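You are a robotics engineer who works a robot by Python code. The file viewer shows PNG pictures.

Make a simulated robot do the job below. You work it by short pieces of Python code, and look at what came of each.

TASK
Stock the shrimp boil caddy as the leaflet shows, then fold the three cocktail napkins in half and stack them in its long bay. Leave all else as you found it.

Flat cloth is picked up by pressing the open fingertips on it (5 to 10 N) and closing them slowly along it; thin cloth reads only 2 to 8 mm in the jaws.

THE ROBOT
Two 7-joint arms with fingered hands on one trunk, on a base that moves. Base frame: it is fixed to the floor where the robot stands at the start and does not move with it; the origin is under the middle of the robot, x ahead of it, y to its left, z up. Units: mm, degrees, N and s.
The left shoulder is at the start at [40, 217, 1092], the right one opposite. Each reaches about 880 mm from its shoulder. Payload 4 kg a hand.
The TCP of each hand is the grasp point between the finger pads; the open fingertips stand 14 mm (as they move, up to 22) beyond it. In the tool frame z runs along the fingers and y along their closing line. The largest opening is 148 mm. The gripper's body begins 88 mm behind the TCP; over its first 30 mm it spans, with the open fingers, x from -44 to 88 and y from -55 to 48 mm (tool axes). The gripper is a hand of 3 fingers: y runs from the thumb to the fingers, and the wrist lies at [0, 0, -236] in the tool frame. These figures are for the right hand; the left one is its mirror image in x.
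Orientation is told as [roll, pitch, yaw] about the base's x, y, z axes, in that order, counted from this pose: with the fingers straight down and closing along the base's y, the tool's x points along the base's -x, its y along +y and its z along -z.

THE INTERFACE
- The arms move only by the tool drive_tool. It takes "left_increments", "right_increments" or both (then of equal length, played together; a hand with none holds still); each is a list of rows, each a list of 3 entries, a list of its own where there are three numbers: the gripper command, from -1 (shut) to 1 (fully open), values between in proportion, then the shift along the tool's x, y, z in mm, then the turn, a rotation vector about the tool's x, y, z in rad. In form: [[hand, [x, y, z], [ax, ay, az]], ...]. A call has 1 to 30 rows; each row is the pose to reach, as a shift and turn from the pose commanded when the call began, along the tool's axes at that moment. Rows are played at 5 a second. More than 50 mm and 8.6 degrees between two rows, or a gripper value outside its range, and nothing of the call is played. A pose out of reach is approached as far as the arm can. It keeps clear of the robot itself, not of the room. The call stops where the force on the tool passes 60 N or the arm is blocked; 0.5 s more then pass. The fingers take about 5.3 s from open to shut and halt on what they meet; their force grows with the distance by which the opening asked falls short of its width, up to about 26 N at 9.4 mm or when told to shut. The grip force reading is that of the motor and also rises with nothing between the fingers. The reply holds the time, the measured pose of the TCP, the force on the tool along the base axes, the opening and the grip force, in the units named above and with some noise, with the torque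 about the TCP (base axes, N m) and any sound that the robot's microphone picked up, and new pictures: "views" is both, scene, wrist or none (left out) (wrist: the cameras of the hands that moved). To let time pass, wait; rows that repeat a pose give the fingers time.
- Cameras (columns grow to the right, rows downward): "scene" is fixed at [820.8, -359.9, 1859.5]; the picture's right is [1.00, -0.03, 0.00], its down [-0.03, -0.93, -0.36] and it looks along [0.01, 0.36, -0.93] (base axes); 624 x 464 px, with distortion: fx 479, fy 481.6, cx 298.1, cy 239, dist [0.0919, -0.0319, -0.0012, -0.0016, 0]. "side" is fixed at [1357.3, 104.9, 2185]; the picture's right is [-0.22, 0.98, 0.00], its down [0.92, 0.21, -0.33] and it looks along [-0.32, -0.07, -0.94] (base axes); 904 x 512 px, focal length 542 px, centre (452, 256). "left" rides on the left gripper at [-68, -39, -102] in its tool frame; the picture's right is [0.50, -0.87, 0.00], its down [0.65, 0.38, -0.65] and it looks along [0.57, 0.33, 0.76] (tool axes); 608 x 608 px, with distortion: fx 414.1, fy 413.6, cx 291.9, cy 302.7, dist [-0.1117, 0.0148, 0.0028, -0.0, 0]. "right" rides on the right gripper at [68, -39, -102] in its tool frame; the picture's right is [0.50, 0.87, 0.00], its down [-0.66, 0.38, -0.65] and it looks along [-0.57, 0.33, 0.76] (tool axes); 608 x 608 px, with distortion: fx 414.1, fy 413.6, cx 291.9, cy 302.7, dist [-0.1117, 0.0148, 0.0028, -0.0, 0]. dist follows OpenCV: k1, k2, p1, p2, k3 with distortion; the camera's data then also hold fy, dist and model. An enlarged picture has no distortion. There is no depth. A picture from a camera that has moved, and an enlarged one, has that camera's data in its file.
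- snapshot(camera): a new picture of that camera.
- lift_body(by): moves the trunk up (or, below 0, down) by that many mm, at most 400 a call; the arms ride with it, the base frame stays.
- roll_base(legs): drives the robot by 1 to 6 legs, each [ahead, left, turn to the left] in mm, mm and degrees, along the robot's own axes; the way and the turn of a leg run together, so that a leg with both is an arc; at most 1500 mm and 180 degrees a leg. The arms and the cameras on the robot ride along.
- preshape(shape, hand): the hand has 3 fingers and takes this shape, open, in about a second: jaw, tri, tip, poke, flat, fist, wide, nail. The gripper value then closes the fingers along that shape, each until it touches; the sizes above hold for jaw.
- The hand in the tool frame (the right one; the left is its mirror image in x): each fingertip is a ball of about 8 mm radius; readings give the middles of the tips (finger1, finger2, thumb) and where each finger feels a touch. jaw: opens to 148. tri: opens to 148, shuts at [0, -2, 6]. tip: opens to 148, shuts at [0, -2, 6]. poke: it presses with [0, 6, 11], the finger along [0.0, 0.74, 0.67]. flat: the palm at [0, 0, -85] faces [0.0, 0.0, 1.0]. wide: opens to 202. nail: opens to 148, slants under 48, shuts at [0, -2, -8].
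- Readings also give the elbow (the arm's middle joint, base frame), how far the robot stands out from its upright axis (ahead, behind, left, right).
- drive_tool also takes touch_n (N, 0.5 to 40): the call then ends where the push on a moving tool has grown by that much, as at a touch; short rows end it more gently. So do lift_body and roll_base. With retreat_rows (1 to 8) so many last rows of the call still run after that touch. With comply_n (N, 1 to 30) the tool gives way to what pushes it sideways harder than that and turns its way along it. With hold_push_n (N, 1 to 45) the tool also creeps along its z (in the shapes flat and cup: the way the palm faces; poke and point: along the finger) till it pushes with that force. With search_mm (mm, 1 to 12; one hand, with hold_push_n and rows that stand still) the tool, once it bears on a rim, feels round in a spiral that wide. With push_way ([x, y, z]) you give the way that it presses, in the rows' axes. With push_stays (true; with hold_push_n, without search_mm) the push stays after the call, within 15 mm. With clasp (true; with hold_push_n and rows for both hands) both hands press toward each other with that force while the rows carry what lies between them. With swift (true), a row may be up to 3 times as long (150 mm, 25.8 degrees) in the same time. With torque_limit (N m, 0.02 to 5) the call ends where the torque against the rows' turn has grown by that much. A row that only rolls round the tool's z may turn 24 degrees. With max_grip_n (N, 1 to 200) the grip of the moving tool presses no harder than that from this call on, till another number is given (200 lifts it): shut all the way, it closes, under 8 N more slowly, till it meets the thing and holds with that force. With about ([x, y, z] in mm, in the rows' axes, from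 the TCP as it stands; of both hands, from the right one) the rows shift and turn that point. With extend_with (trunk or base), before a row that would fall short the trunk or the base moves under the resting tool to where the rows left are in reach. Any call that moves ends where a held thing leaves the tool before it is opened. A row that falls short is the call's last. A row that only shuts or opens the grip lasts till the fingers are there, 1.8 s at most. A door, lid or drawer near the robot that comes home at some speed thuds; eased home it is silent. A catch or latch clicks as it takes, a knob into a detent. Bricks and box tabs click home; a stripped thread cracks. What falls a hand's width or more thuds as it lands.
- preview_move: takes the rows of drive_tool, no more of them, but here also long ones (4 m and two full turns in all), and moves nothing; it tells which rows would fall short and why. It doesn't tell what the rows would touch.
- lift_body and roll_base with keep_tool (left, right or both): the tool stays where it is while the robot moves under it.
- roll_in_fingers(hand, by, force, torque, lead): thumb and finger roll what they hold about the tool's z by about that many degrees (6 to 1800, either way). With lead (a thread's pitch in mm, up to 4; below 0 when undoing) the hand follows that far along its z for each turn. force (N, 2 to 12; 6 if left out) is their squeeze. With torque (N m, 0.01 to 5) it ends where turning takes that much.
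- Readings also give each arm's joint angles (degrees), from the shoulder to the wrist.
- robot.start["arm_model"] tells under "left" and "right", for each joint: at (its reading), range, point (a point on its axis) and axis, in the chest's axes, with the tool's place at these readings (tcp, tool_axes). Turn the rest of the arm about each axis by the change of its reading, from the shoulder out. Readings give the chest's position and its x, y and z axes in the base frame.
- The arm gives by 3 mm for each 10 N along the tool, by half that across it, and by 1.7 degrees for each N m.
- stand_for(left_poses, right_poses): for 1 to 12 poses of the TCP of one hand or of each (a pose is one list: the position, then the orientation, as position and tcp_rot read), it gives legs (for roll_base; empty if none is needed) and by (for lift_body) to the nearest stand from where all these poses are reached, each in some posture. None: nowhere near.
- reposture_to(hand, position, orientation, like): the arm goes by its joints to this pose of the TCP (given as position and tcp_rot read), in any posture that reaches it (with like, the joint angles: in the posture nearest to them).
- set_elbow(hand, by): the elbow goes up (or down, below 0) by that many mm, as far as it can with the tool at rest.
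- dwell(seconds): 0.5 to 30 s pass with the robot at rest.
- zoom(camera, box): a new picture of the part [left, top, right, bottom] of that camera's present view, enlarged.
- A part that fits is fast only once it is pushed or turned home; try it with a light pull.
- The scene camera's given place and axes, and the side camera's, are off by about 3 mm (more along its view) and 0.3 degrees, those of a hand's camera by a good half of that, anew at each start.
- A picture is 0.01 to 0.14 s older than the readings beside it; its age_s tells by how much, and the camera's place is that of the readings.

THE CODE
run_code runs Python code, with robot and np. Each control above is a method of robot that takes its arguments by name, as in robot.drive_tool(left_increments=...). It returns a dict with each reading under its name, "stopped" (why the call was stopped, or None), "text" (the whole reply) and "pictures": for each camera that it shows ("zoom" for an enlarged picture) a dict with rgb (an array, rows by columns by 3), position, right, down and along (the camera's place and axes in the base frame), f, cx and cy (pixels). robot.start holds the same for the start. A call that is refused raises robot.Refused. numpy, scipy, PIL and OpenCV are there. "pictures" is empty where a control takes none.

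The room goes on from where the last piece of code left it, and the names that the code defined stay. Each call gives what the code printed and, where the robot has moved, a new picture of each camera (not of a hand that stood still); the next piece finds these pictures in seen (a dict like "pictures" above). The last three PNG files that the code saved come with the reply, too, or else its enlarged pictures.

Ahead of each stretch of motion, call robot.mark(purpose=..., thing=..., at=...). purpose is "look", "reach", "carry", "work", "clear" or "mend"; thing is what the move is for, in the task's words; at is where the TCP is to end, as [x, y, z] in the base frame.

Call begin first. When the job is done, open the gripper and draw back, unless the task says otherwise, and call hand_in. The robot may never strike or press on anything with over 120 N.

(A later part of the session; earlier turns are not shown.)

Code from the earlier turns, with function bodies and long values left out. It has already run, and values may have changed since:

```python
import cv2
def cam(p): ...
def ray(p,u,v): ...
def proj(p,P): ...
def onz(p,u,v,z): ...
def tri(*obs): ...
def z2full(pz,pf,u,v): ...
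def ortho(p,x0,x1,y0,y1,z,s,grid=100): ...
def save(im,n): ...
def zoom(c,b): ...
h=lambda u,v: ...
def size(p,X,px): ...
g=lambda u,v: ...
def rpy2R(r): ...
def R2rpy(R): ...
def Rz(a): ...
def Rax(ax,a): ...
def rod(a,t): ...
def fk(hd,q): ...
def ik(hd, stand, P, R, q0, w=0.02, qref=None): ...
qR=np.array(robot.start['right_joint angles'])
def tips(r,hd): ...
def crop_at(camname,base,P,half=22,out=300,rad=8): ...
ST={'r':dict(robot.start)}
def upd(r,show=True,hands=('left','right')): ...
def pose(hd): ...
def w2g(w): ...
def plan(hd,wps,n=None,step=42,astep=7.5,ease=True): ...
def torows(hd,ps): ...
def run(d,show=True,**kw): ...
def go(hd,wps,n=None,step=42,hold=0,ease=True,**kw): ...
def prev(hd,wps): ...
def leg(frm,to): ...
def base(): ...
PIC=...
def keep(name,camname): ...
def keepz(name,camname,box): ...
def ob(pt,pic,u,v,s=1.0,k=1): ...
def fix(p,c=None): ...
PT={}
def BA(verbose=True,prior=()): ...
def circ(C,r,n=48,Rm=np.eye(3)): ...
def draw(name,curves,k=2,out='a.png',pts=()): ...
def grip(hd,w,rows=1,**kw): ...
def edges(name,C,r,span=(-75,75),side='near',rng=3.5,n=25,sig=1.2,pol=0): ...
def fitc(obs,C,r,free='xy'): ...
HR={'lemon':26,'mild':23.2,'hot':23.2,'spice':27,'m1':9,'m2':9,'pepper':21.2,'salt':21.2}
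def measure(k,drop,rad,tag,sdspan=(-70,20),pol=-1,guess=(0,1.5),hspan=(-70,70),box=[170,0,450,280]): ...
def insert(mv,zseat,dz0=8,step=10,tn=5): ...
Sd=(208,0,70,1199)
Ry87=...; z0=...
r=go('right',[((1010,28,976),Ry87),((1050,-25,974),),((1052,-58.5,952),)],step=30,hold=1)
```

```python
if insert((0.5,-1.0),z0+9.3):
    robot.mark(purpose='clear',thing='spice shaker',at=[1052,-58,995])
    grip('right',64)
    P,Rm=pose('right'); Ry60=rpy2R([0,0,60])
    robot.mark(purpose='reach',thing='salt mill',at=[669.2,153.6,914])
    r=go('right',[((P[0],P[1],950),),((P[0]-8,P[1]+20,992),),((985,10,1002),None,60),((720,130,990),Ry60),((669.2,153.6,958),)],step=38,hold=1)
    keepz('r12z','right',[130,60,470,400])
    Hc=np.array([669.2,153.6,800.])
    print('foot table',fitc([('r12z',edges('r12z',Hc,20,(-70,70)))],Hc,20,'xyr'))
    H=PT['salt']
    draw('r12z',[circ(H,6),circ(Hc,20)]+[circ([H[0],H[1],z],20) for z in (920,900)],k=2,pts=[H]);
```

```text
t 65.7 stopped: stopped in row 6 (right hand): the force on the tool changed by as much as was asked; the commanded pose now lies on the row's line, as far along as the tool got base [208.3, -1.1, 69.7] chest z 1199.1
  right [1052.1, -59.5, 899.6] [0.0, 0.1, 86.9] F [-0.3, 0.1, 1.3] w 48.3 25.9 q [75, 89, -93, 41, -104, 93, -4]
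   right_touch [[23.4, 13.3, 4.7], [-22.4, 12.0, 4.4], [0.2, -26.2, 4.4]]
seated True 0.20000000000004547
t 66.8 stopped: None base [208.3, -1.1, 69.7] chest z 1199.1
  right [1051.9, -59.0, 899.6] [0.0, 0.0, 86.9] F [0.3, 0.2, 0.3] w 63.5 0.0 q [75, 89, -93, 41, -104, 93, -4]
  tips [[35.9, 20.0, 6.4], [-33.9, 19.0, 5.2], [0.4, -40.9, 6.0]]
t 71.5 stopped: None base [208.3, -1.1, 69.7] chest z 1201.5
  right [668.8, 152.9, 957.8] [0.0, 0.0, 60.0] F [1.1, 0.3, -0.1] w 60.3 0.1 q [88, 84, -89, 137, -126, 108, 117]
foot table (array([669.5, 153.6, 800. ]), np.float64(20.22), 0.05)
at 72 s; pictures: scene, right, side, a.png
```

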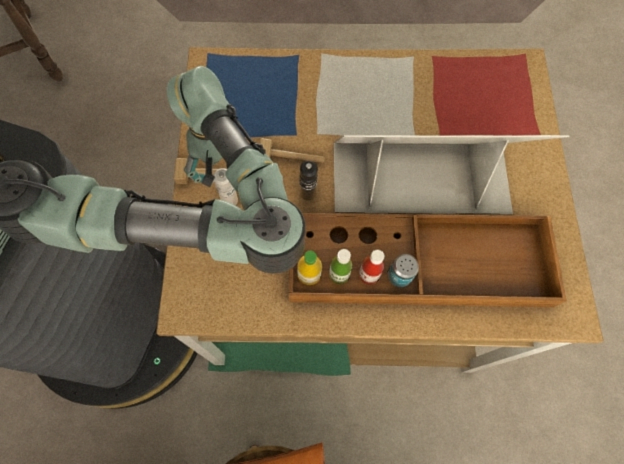

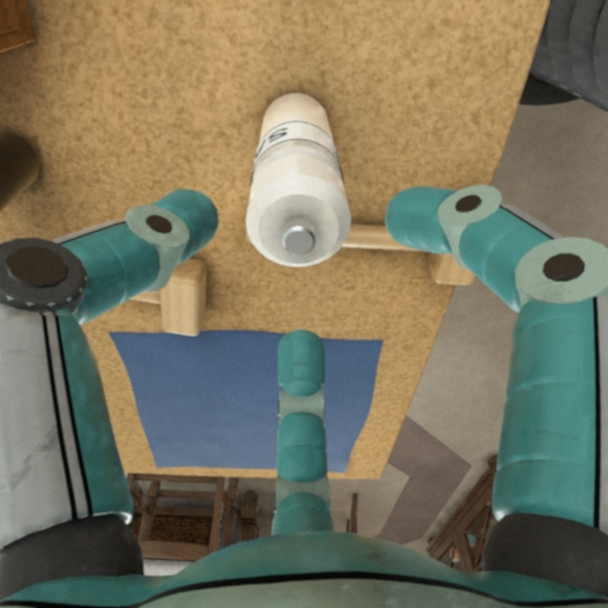

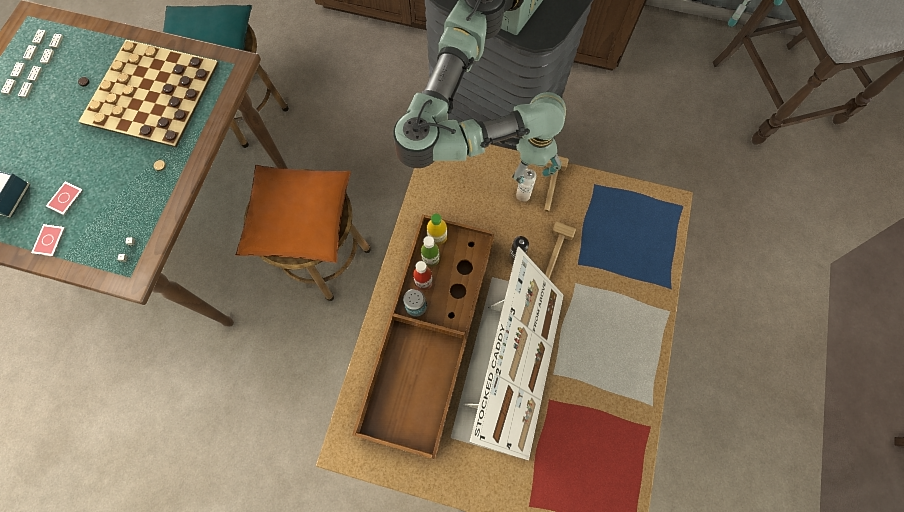

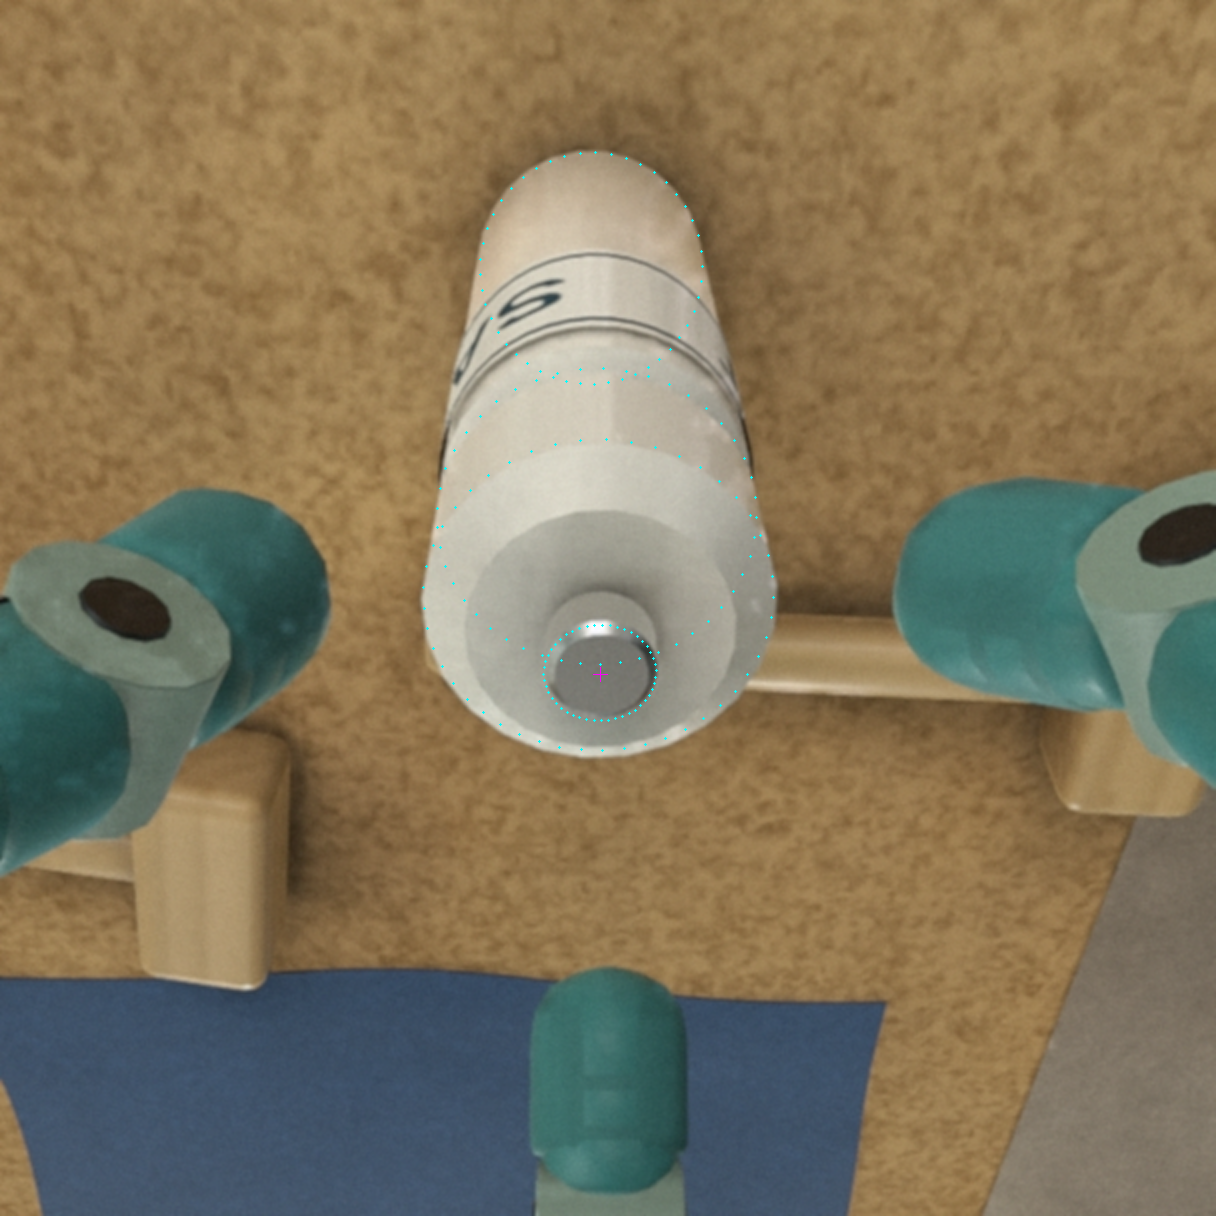

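```python
ob('salt','r12z',601,675,1,2); ob('b1','r12z',886,1002,1,2)
r=go('right',[((669.4,153.5,916),)],step=20)
r=grip('right',0,1)
if 33<r['right_grip_width']<44:
    z0=pose('right')[0][2]
    robot.mark(purpose='carry',thing='salt mill',at=[990.5,36,925])
    r=go('right',[((672,150,950),),((730,95,992),),((850,48,996),),((950,38,992),),((990.3,35.8,977),)],step=38,hold=1)
    mv=measure('salt',z0-800,20,'r13',sdspan=(-70,70),box=[160,10,460,310])
```

```text
t 73.0 stopped: None base [208.3, -1.1, 69.7] chest z 1201.5
  right [670.4, 154.1, 915.8] [0.0, 0.0, 60.0] F [0.9, -0.1, 0.1] w 60.3 0.1 q [81, 84, -92, 135, -129, 100, 121]
t 74.6 stopped: None base [208.3, -1.1, 69.7] chest z 1201.4
  right [670.6, 153.9, 915.3] [0.0, 0.1, 60.0] F [0.9, -0.1, 0.3] w 35.9 26.4 q [81, 84, -92, 135, -129, 100, 121]
   right_touch [[17.2, 9.7, 6.2], [-16.6, 9.9, 5.1], [-0.6, -20.8, 4.8]]
  tips [[21.9, 11.9, 5.8], [-20.3, 12.4, 5.1], [0.0, -25.2, 5.0]]
t 77.7 stopped: None base [208.3, -1.1, 69.7] chest z 1199.2
  right [990.0, 35.6, 977.3] [0.1, 0.1, 60.1] F [0.5, 0.2, -0.9] w 35.6 26.1 q [83, 92, -80, 70, -128, 113, 40]
   right_touch [[17.3, 9.5, 6.0], [-15.9, 10.3, 4.7], [-0.2, -20.4, 5.5]]
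tcp [990.   35.6 977.3] wrist hole (array([990.3,  36.9, 842.1]), 21.2, 0.07) foot (array([990.6,  35.8, 862. ]), 20, 0.09) move [-0.3  1.1]
side hole (array([991.5,  36.8, 842.1]), 21.2, 0.08) foot (array([990.2,  34.6, 862. ]), 20, 0.03) move [1.3 2.2]
at 78 s; pictures: scene, right, side, a.png, b.png
```

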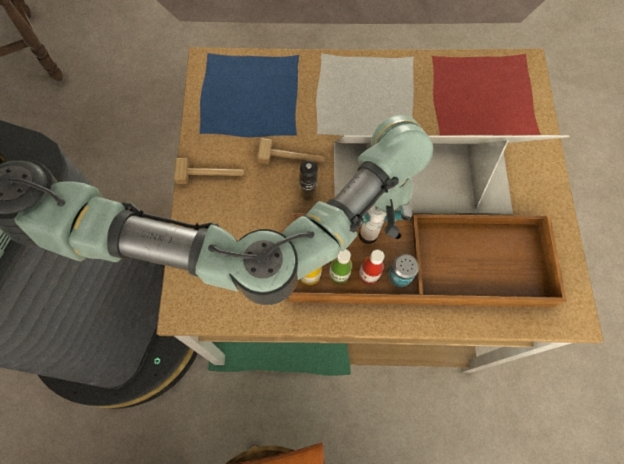

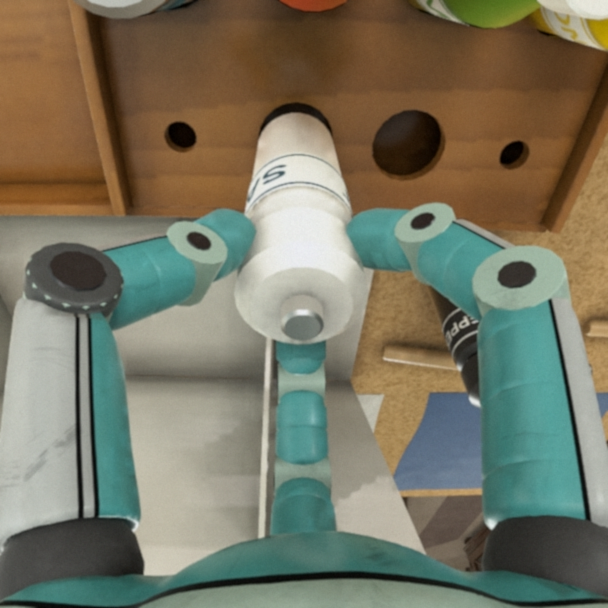

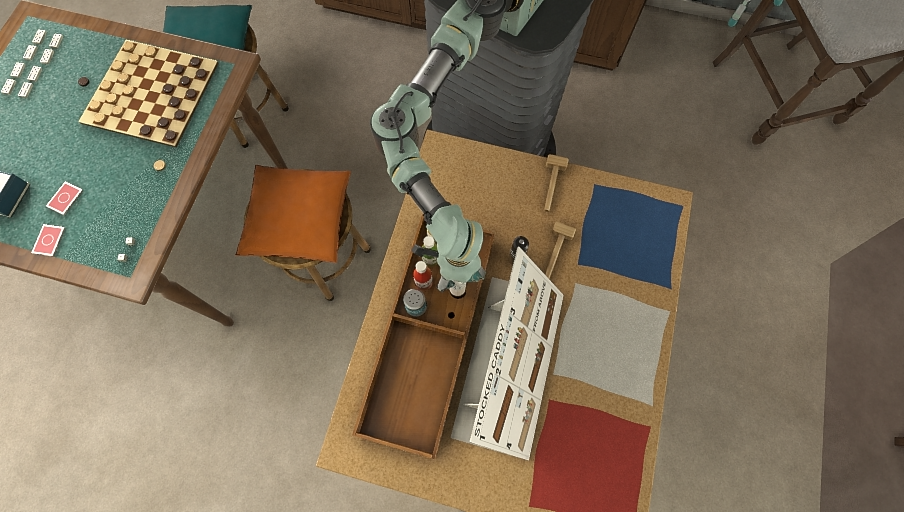

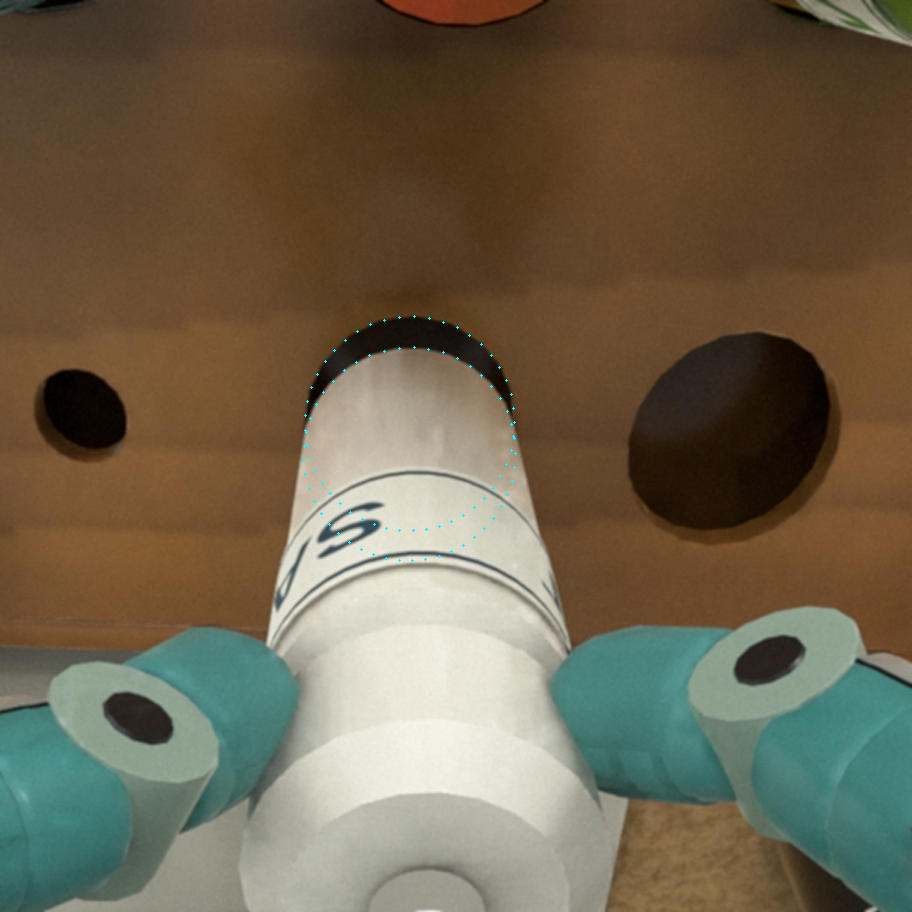

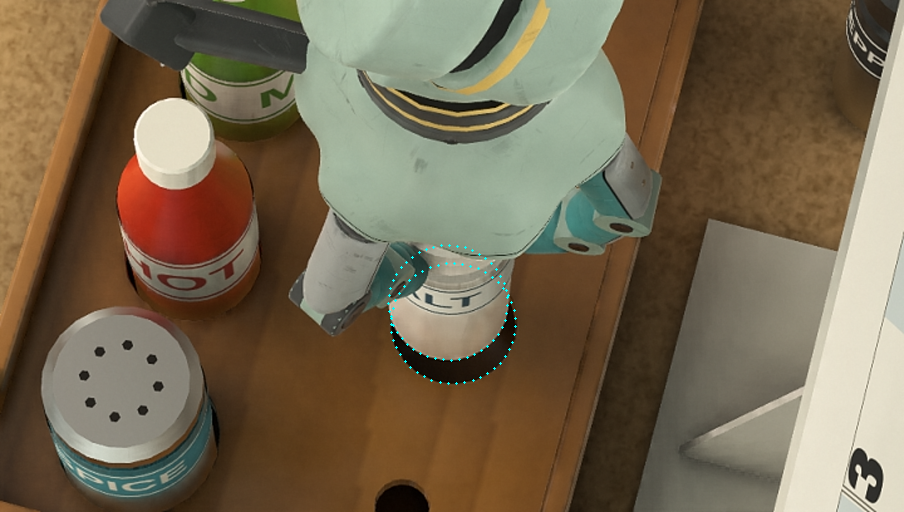

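```python
print('leaflet corner',tri((fix(PIC['sd_m']),211,343),(fix(PIC['sc_n']),*h(829,661))))
if insert((0.2,1.7),z0+9.3):
    robot.mark(purpose='clear',thing='salt mill',at=[990,37,970])
    grip('right',54)
    P,Rm=pose('right'); Ry28=rpy2R([0,0,28])
    robot.mark(purpose='reach',thing='pepper mill',at=[859.7,167.5,916])
    r=go('right',[((P[0],P[1],958),),((P[0]-35,P[1]+3,982),),((860,60,985),Ry28),((838,130,978),),((856,167.5,958),)],step=34,hold=1)
    keepz('r14z','right',[130,40,470,380])
    Hc=np.array([859.7,167.5,800.])
    print('foot table',fitc([('r14z',edges('r14z',Hc,20,(-70,70)))],Hc,20,'xyr'))
    H=PT['pepper']
    draw('r14z',[circ(H,6),circ(Hc,20)]+[circ([H[0],H[1],z],20) for z in (920,)],k=1,pts=[H]);
    save(zoom('side',[460,180,600,280])['rgb'],'b.png')
```

```text
leaflet corner (array([ 924.9,  156.3, 1064.3]), [0.2, 0.2])
t 80.8 stopped: stopped in row 6 (right hand): the force on the tool changed by as much as was asked; the commanded pose now lies on the row's line, as far along as the tool got base [208.3, -1.1, 69.7] chest z 1199.2
  right [990.9, 37.2, 924.3] [0.1, 0.1, 60.0] F [0.8, -0.2, 1.0] w 35.9 25.9 q [77, 92, -86, 69, -117, 99, 47]
   right_touch [[16.6, 10.0, 5.7], [-15.4, 9.3, 4.1], [-0.3, -19.8, 4.9]]
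seated True -0.2999999999999545
t 81.9 stopped: None base [208.3, -1.1, 69.7] chest z 1199.2
  right [990.4, 37.7, 924.2] [0.0, 0.1, 60.0] F [0.0, 0.5, -0.1] w 55.4 0.1 q [77, 92, -86, 69, -117, 99, 47]
  tips [[29.3, 16.5, 6.2], [-29.9, 17.1, 6.1], [0.6, -35.0, 5.1]]
t 84.8 stopped: None base [208.3, -1.1, 69.7] chest z 1198.5
  right [855.3, 166.9, 958.1] [0.1, 0.2, 28.1] F [0.8, -0.1, 0.5] w 55.7 0.1 q [83, 85, -82, 98, -126, 110, 109]
foot table (array([863.9, 171.3, 800. ]), np.float64(25.01), 0.92)
at 85 s; pictures: scene, right, side, a.png, b.png
```

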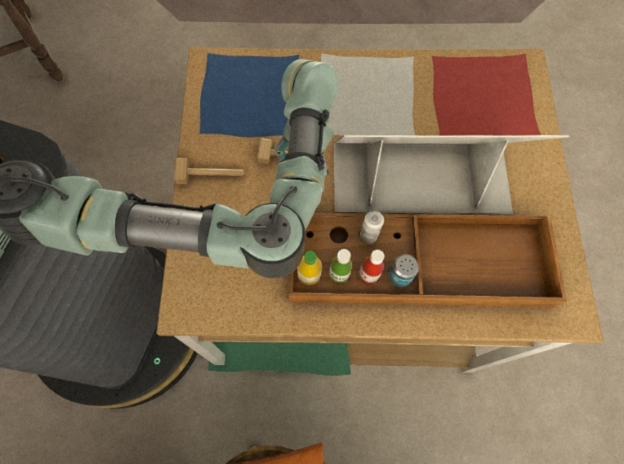

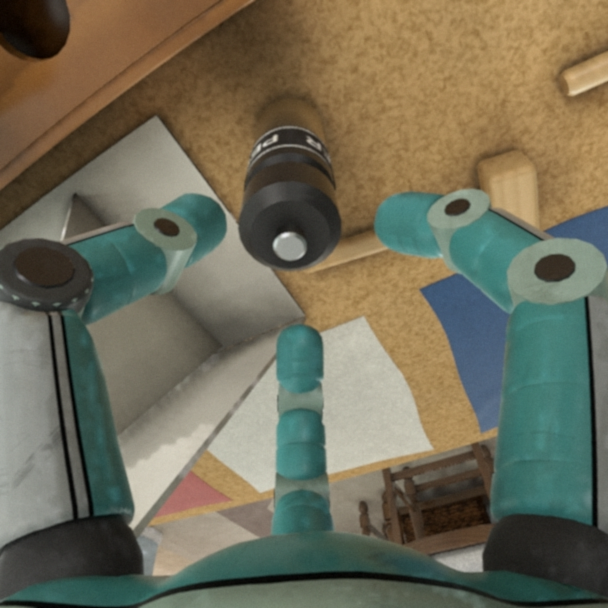

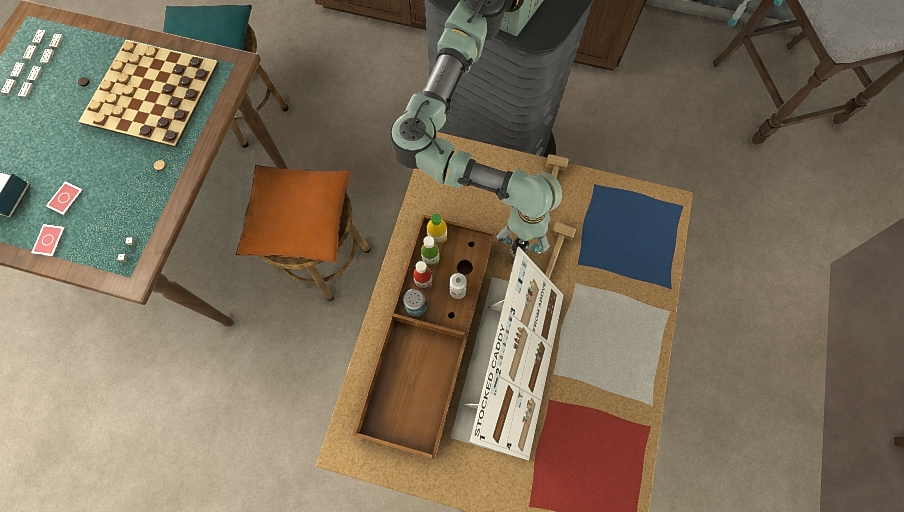

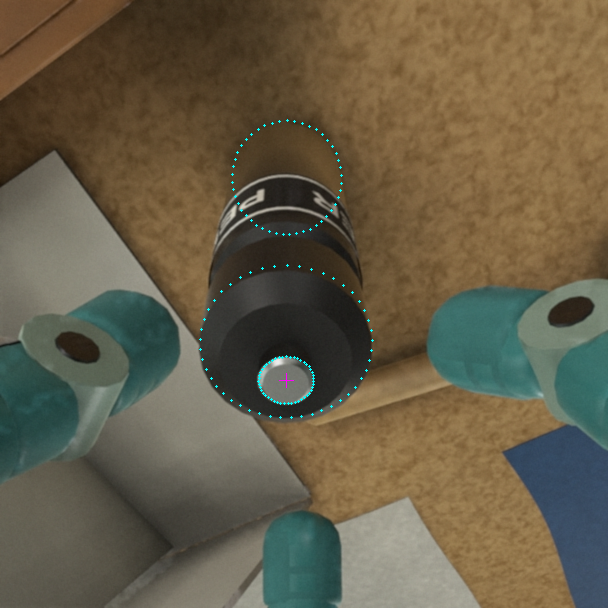

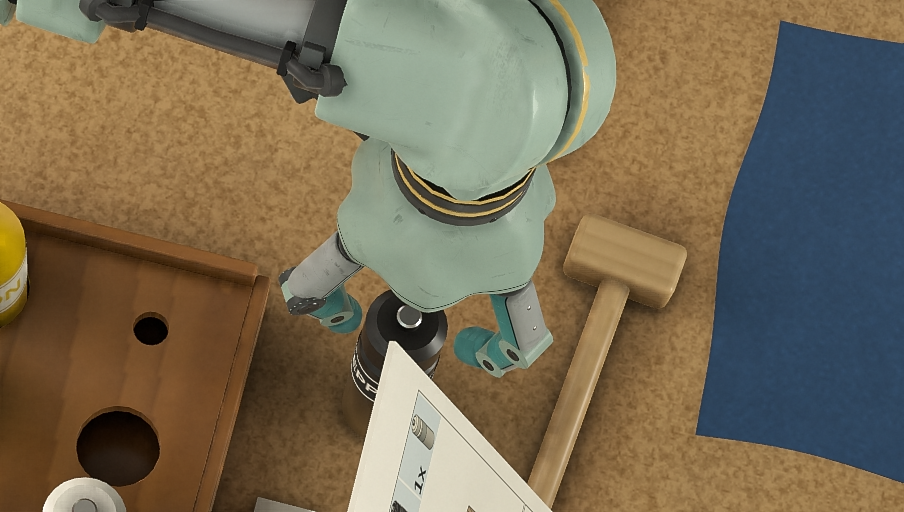

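```python
r=go('right',[((859.3,167.3,942),Ry28),((859.3,167.3,916),)],step=20,touch_n=8)
if not r['stopped']:
  r=grip('right',0,1)
  if 33<r['right_grip_width']<44:
    z0=pose('right')[0][2]
    robot.mark(purpose='carry',thing='pepper mill',at=[924.5,40,925])
    r=go('right',[((855,166,950),),((846,140,990),),((862,70,994),),((905,44,990),),((924.5,39.8,977),)],step=32,hold=1)
    mv=measure('pepper',z0-800,20,'r15',sdspan=(-80,-20),pol=0,box=[160,10,460,310])
```

```text
t 87.0 stopped: None base [208.3, -1.1, 69.7] chest z 1198.5
  right [860.1, 167.4, 916.1] [-0.2, -0.2, 28.0] F [1.3, 0.0, 0.6] w 55.7 0.0 q [77, 85, -84, 97, -123, 100, 113]
t 88.7 stopped: None base [208.3, -1.1, 69.7] chest z 1198.5
  right [860.1, 167.3, 915.9] [-0.2, -0.2, 28.0] F [1.0, -0.2, 0.2] w 38.9 17.9 q [77, 85, -84, 97, -123, 100, 113]
   right_touch [[16.6, 9.3, 4.2], [-16.8, 8.2, 4.6], [0.8, -21.0, 4.9]]
  tips [[21.2, 12.7, 5.5], [-21.3, 11.2, 5.0], [-0.1, -26.5, 5.1]]
t 91.0 stopped: None base [208.3, -1.1, 69.7] chest z 1199.0
  right [924.1, 39.8, 976.8] [-0.1, -0.2, 28.1] F [0.4, 0.0, -0.9] w 39.1 26.2 q [85, 99, -83, 91, -126, 112, 87]
   right_touch [[17.3, 9.8, 5.7], [-16.6, 9.0, 5.6], [0.1, -20.5, 3.6]]
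tcp [924.1  39.8 976.8] wrist hole (array([925.3,  40.2, 842.1]), 21.2, 0.07) foot (array([925.3,  41.1, 860.9]), 20, 0.07) move [ 0.  -0.9]
side hole (array([924.8,  39.4, 842.1]), 21.2, 0.17) foot (array([923.4,  39.9, 860.9]), 20, 0.06) move [ 1.4 -0.5]
at 91 s; pictures: scene, right, side, a.png, b.png
```

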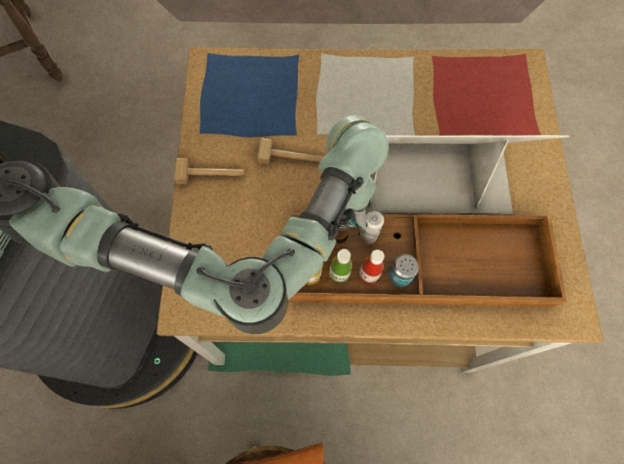

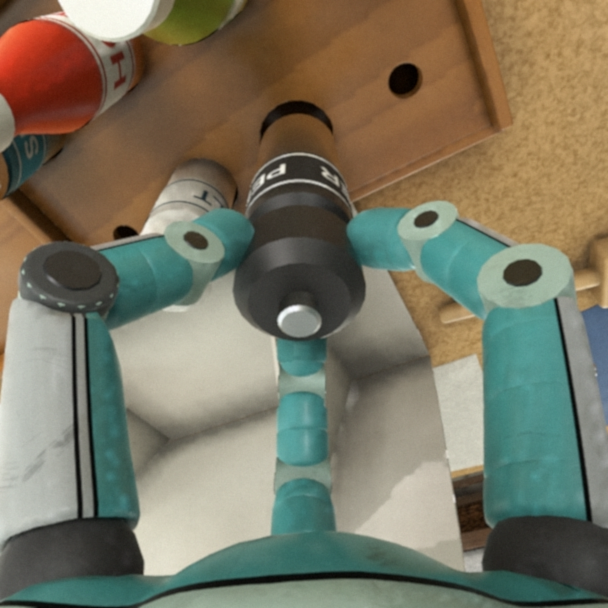

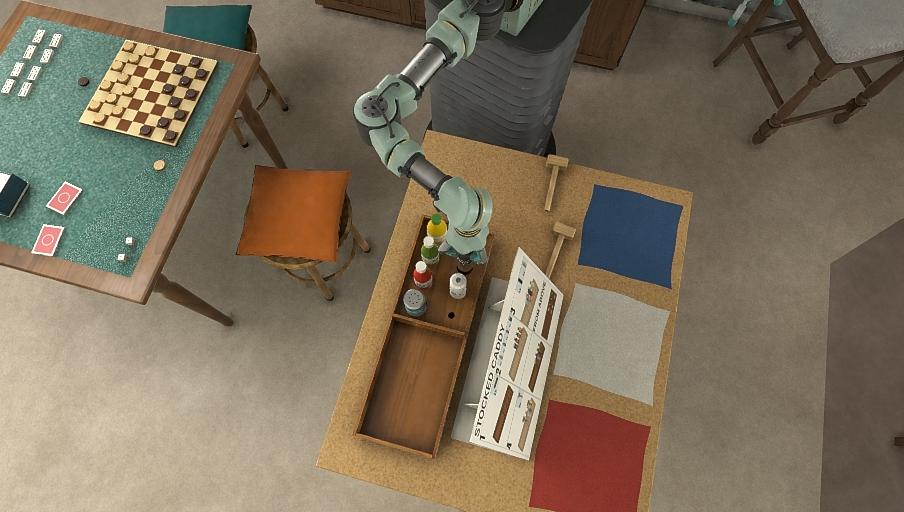

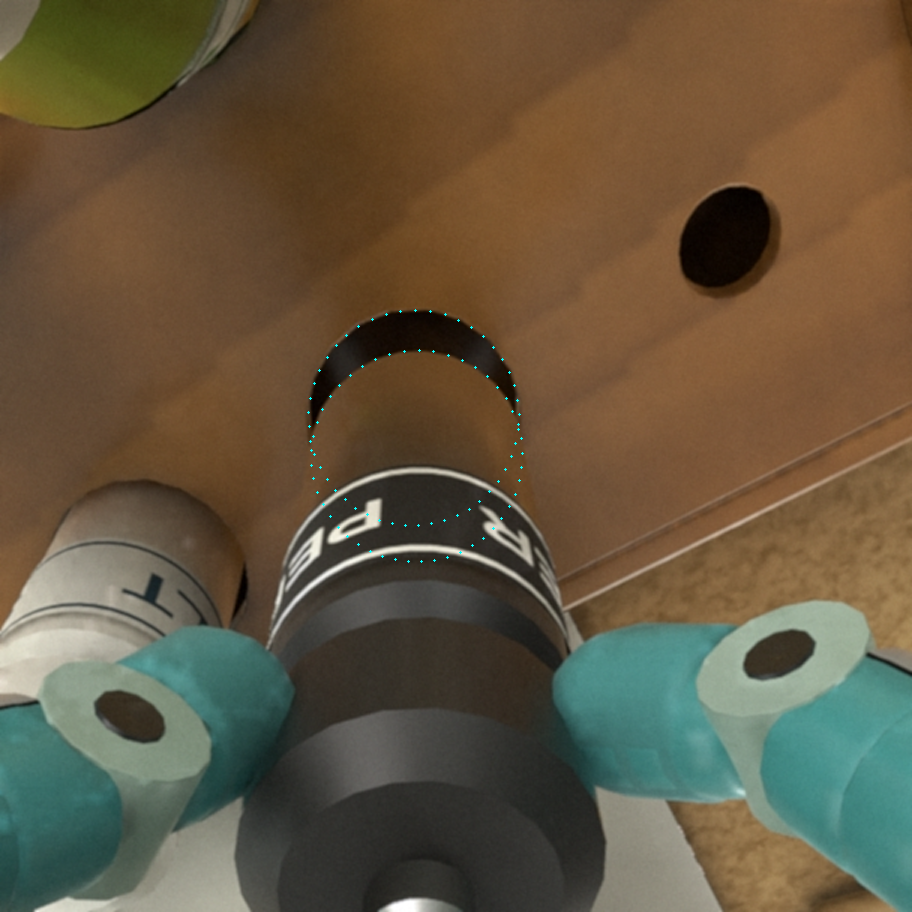

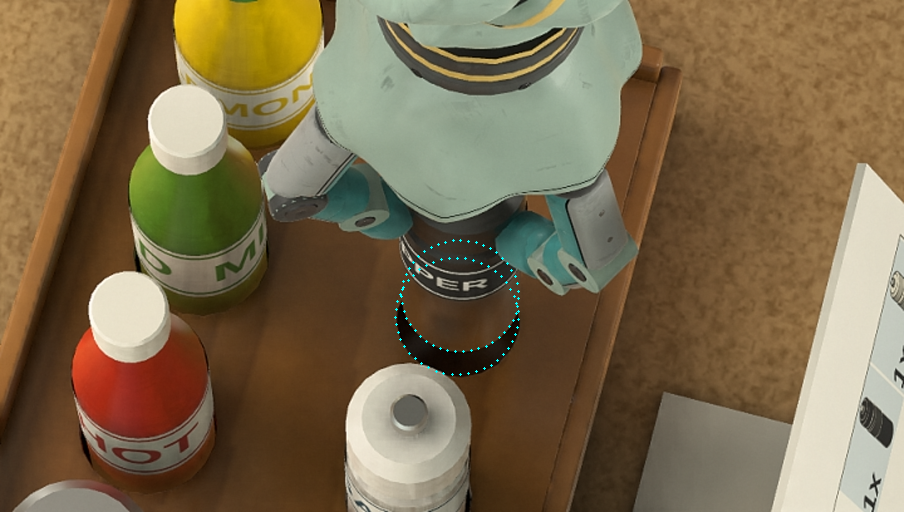

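```python
if insert((0.4,-0.8),z0+9.3):
    robot.mark(purpose='clear',thing='pepper mill',at=[925,40,975])
    grip('right',54)
keepz('sd_m2','side',[520,148,610,258]); keepz('sc_m2','scene',[170,130,330,195])
save(cv2.resize(PIC['sd_m2']['rgb'],None,fx=1.5,fy=1.5,interpolation=cv2.INTER_CUBIC),'a.png'); save(cv2.resize(PIC['sc_m2']['rgb'],None,fx=2,fy=2,interpolation=cv2.INTER_CUBIC),'b.png')
```

```text
t 94.1 stopped: stopped in row 6 (right hand): the force on the tool changed by as much as was asked; the commanded pose now lies on the row's line, as far along as the tool got base [208.3, -1.1, 69.7] chest z 1199.0
  right [925.2, 39.1, 925.0] [-0.2, -0.1, 28.0] F [0.1, 0.2, 0.8] w 39.3 26.1 q [82, 99, -91, 90, -119, 98, 93]
   right_touch [[17.1, 9.9, 5.3], [-16.0, 9.1, 3.6], [0.3, -21.0, 4.2]]
seated True -0.1999999999999318
t 95.2 stopped: None base [208.3, -1.1, 69.7] chest z 1199.0
  right [925.0, 38.9, 924.9] [-0.2, -0.2, 28.0] F [0.7, 0.1, 0.1] w 54.1 0.1 q [82, 99, -91, 90, -119, 98, 93]
  tips [[29.8, 17.4, 6.2], [-29.9, 16.8, 6.4], [0.5, -34.6, 6.2]]
at 95 s; pictures: scene, right, side, a.png, b.png
```

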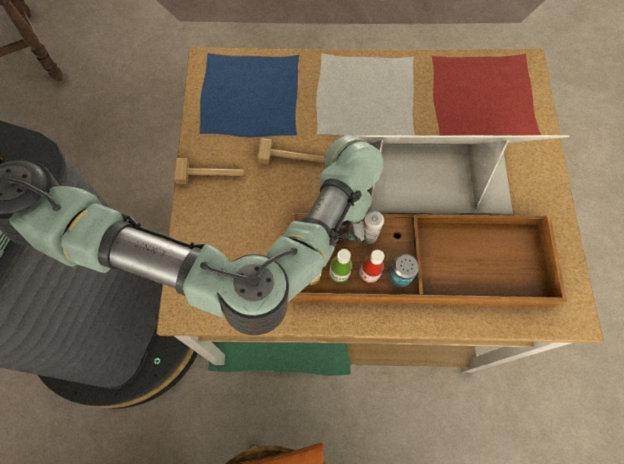

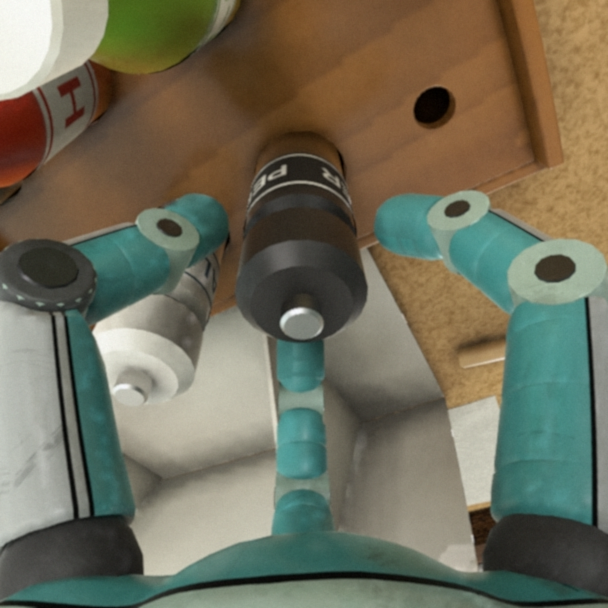

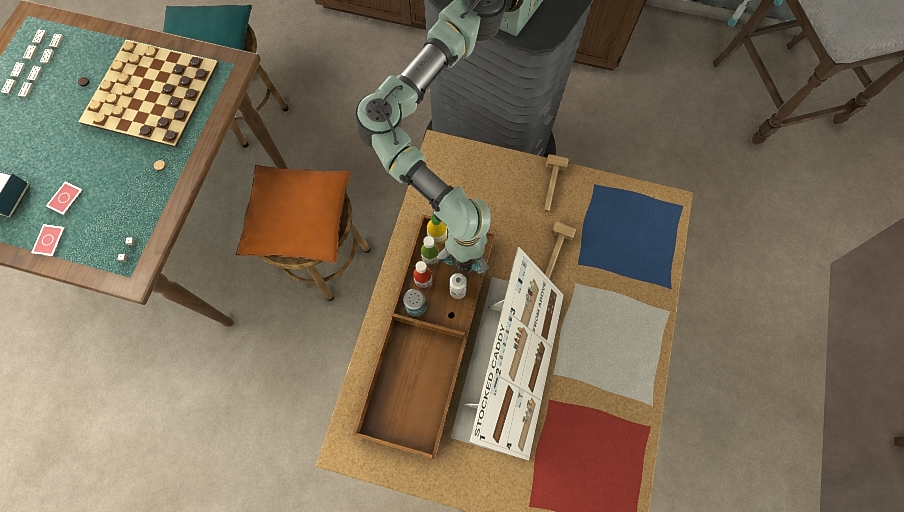

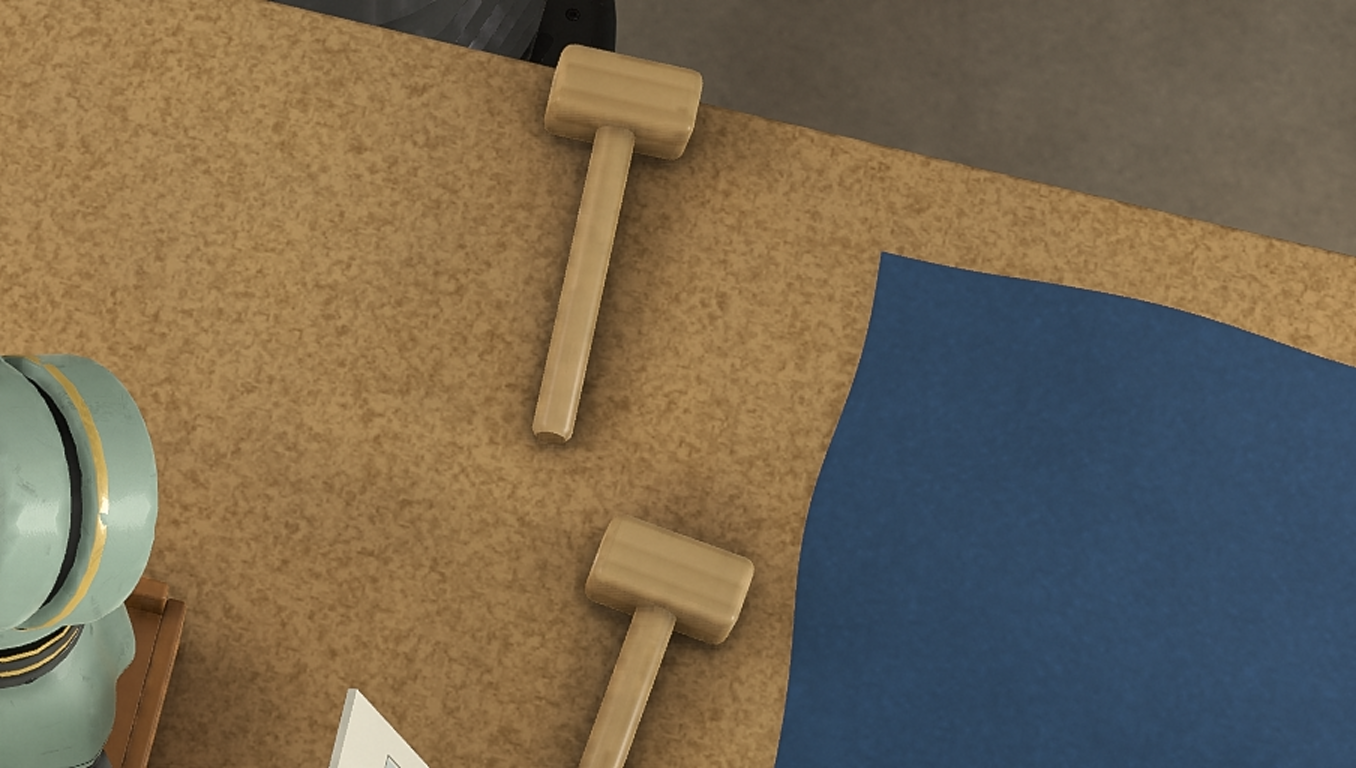

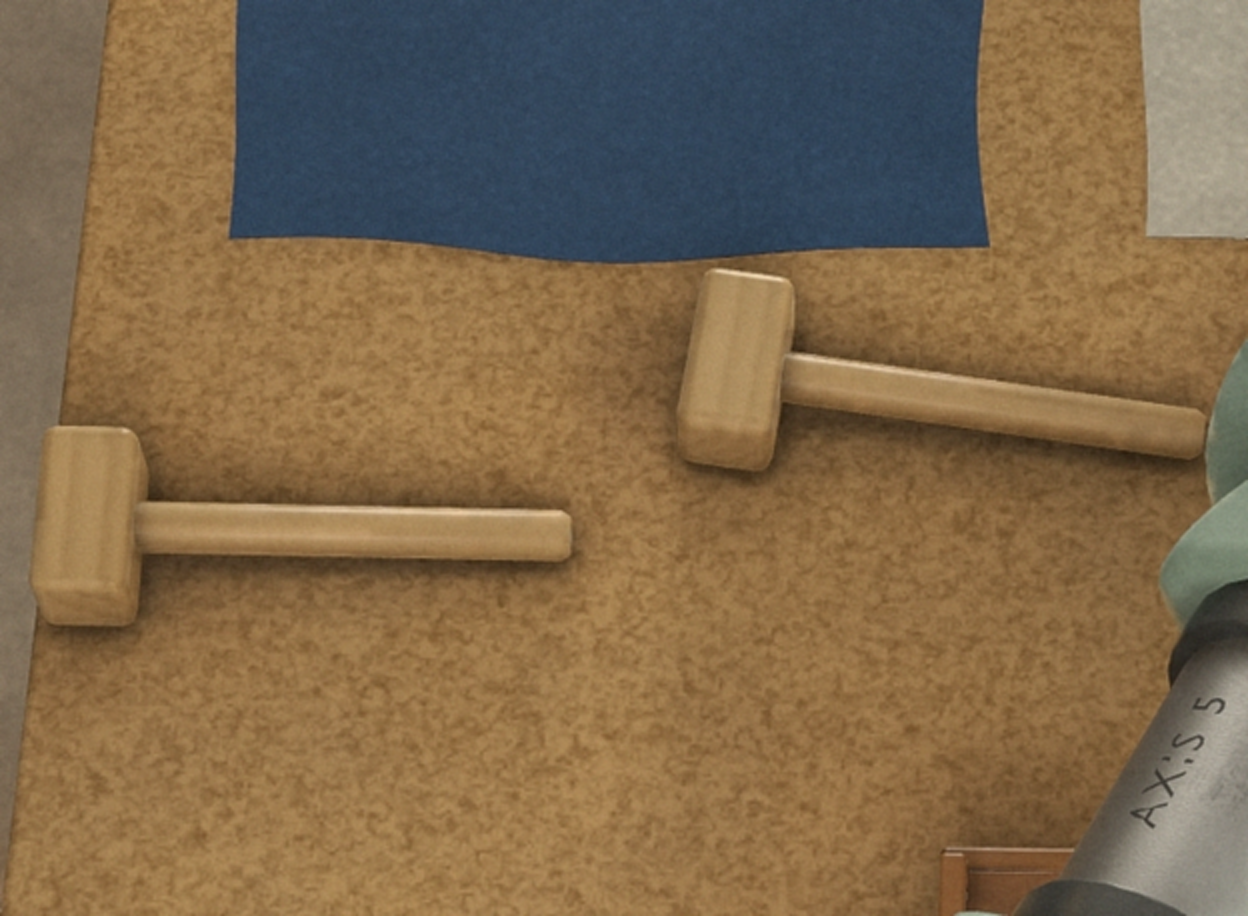

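```python
def plane(name,a,b,k=1):
    p=fix(PIC[name]); f_=lambda q:((q[0]+.5)/k-.5,(q[1]+.5)/k-.5)
    o,d1=ray(p,*f_(a)); _,d2=ray(p,*f_(b)); n=np.cross(d1,d2); n/=np.linalg.norm(n); return n,n@o
def line2(p1,p2,x):
    return np.linalg.solve(np.array([p1[0],p2[0],[1,0,0]]),[p1[1],p2[1],x])
a=plane('sd_m2',(614,140),(553.5,425),1.5); b=plane('sc_m2',(150,527.5),(560,535.5),2)
print('mallet1 axis',line2(a,b,556),line2(a,b,630),line2(a,b,704))
a=plane('sd_m2',(655,618),(603,765),1.5); b=plane('sc_m2',(795,378),(1195,433.5),2)
print('mallet2 axis',line2(a,b,758),line2(a,b,830),line2(a,b,905))
MAL=dict(hw=16,hl=29,rr=4,hr=8,L=150)
def mallet_sil(p,C,u,v):
    w=np.cross(u,v); hw,hl,rr,hr,L=[MAL[k] for k in('hw','hl','rr','hr','L')]
    sph=np.array([[np.cos(a)*np.cos(b),np.sin(a)*np.cos(b),np.sin(b)] for a in np.linspace(0,6.28,16) for b in np.linspace(-1.57,1.57,9)])*rr
    pts=np.vstack([C+sx*(hw-rr)*u+sy*(hl-rr)*v+sz*(hw-rr)*w+sph for sx in(-1,1) for sy in(-1,1) for sz in(-1,1)])
    h1=cv2.convexHull(np.float32(proj(p,pts)))[:,0]
    pts=np.array([C+t*u+hr*(np.cos(a)*v+np.sin(a)*w) for t in(hw,L) for a in np.linspace(0,6.28,40)])
    return h1,cv2.convexHull(np.float32(proj(p,pts)))[:,0]
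def drawm(name,ms,k=2,out='a.png',pts=()):
    im=draw(name,[],k,None,pts); p=fix(PIC[name])
    for C,u,v in ms:
        for hh in mallet_sil(p,C,u,v): cv2.polylines(im,[np.int32(((hh+.5)*k-.5).round())],True,(0,255,255),1)
    if out: save(im,out)
    return im
def mk(C,az,el):
    u=np.array([np.cos(np.radians(az))*np.cos(np.radians(el)),np.sin(np.radians(az))*np.cos(np.radians(el)),np.sin(np.radians(el))]); v=np.array([-np.sin(np.radians(az)),np.cos(np.radians(az)),0]); return np.array(C,float),u,v
M1=mk((553.5,231.5,814.5),-2.3,-3.2); M2=mk((755.5,283,814.5),-11,-3.2)
drawm('sd_m2',[M1,M2],1.5,'a.png');drawm('sc_m2',[M1,M2],2,'b.png');drawm('r1z',[M1,M2],2,'c.png');
```

```text
mallet1 axis [556.  228.6 814. ] [630.  226.9 810. ] [704.  225.2 805.9]
mallet2 axis [758.  278.9 813.8] [830.  267.7 809.5] [905.  256.1 805. ]
at 95 s; pictures: a.png, b.png, c.png
```

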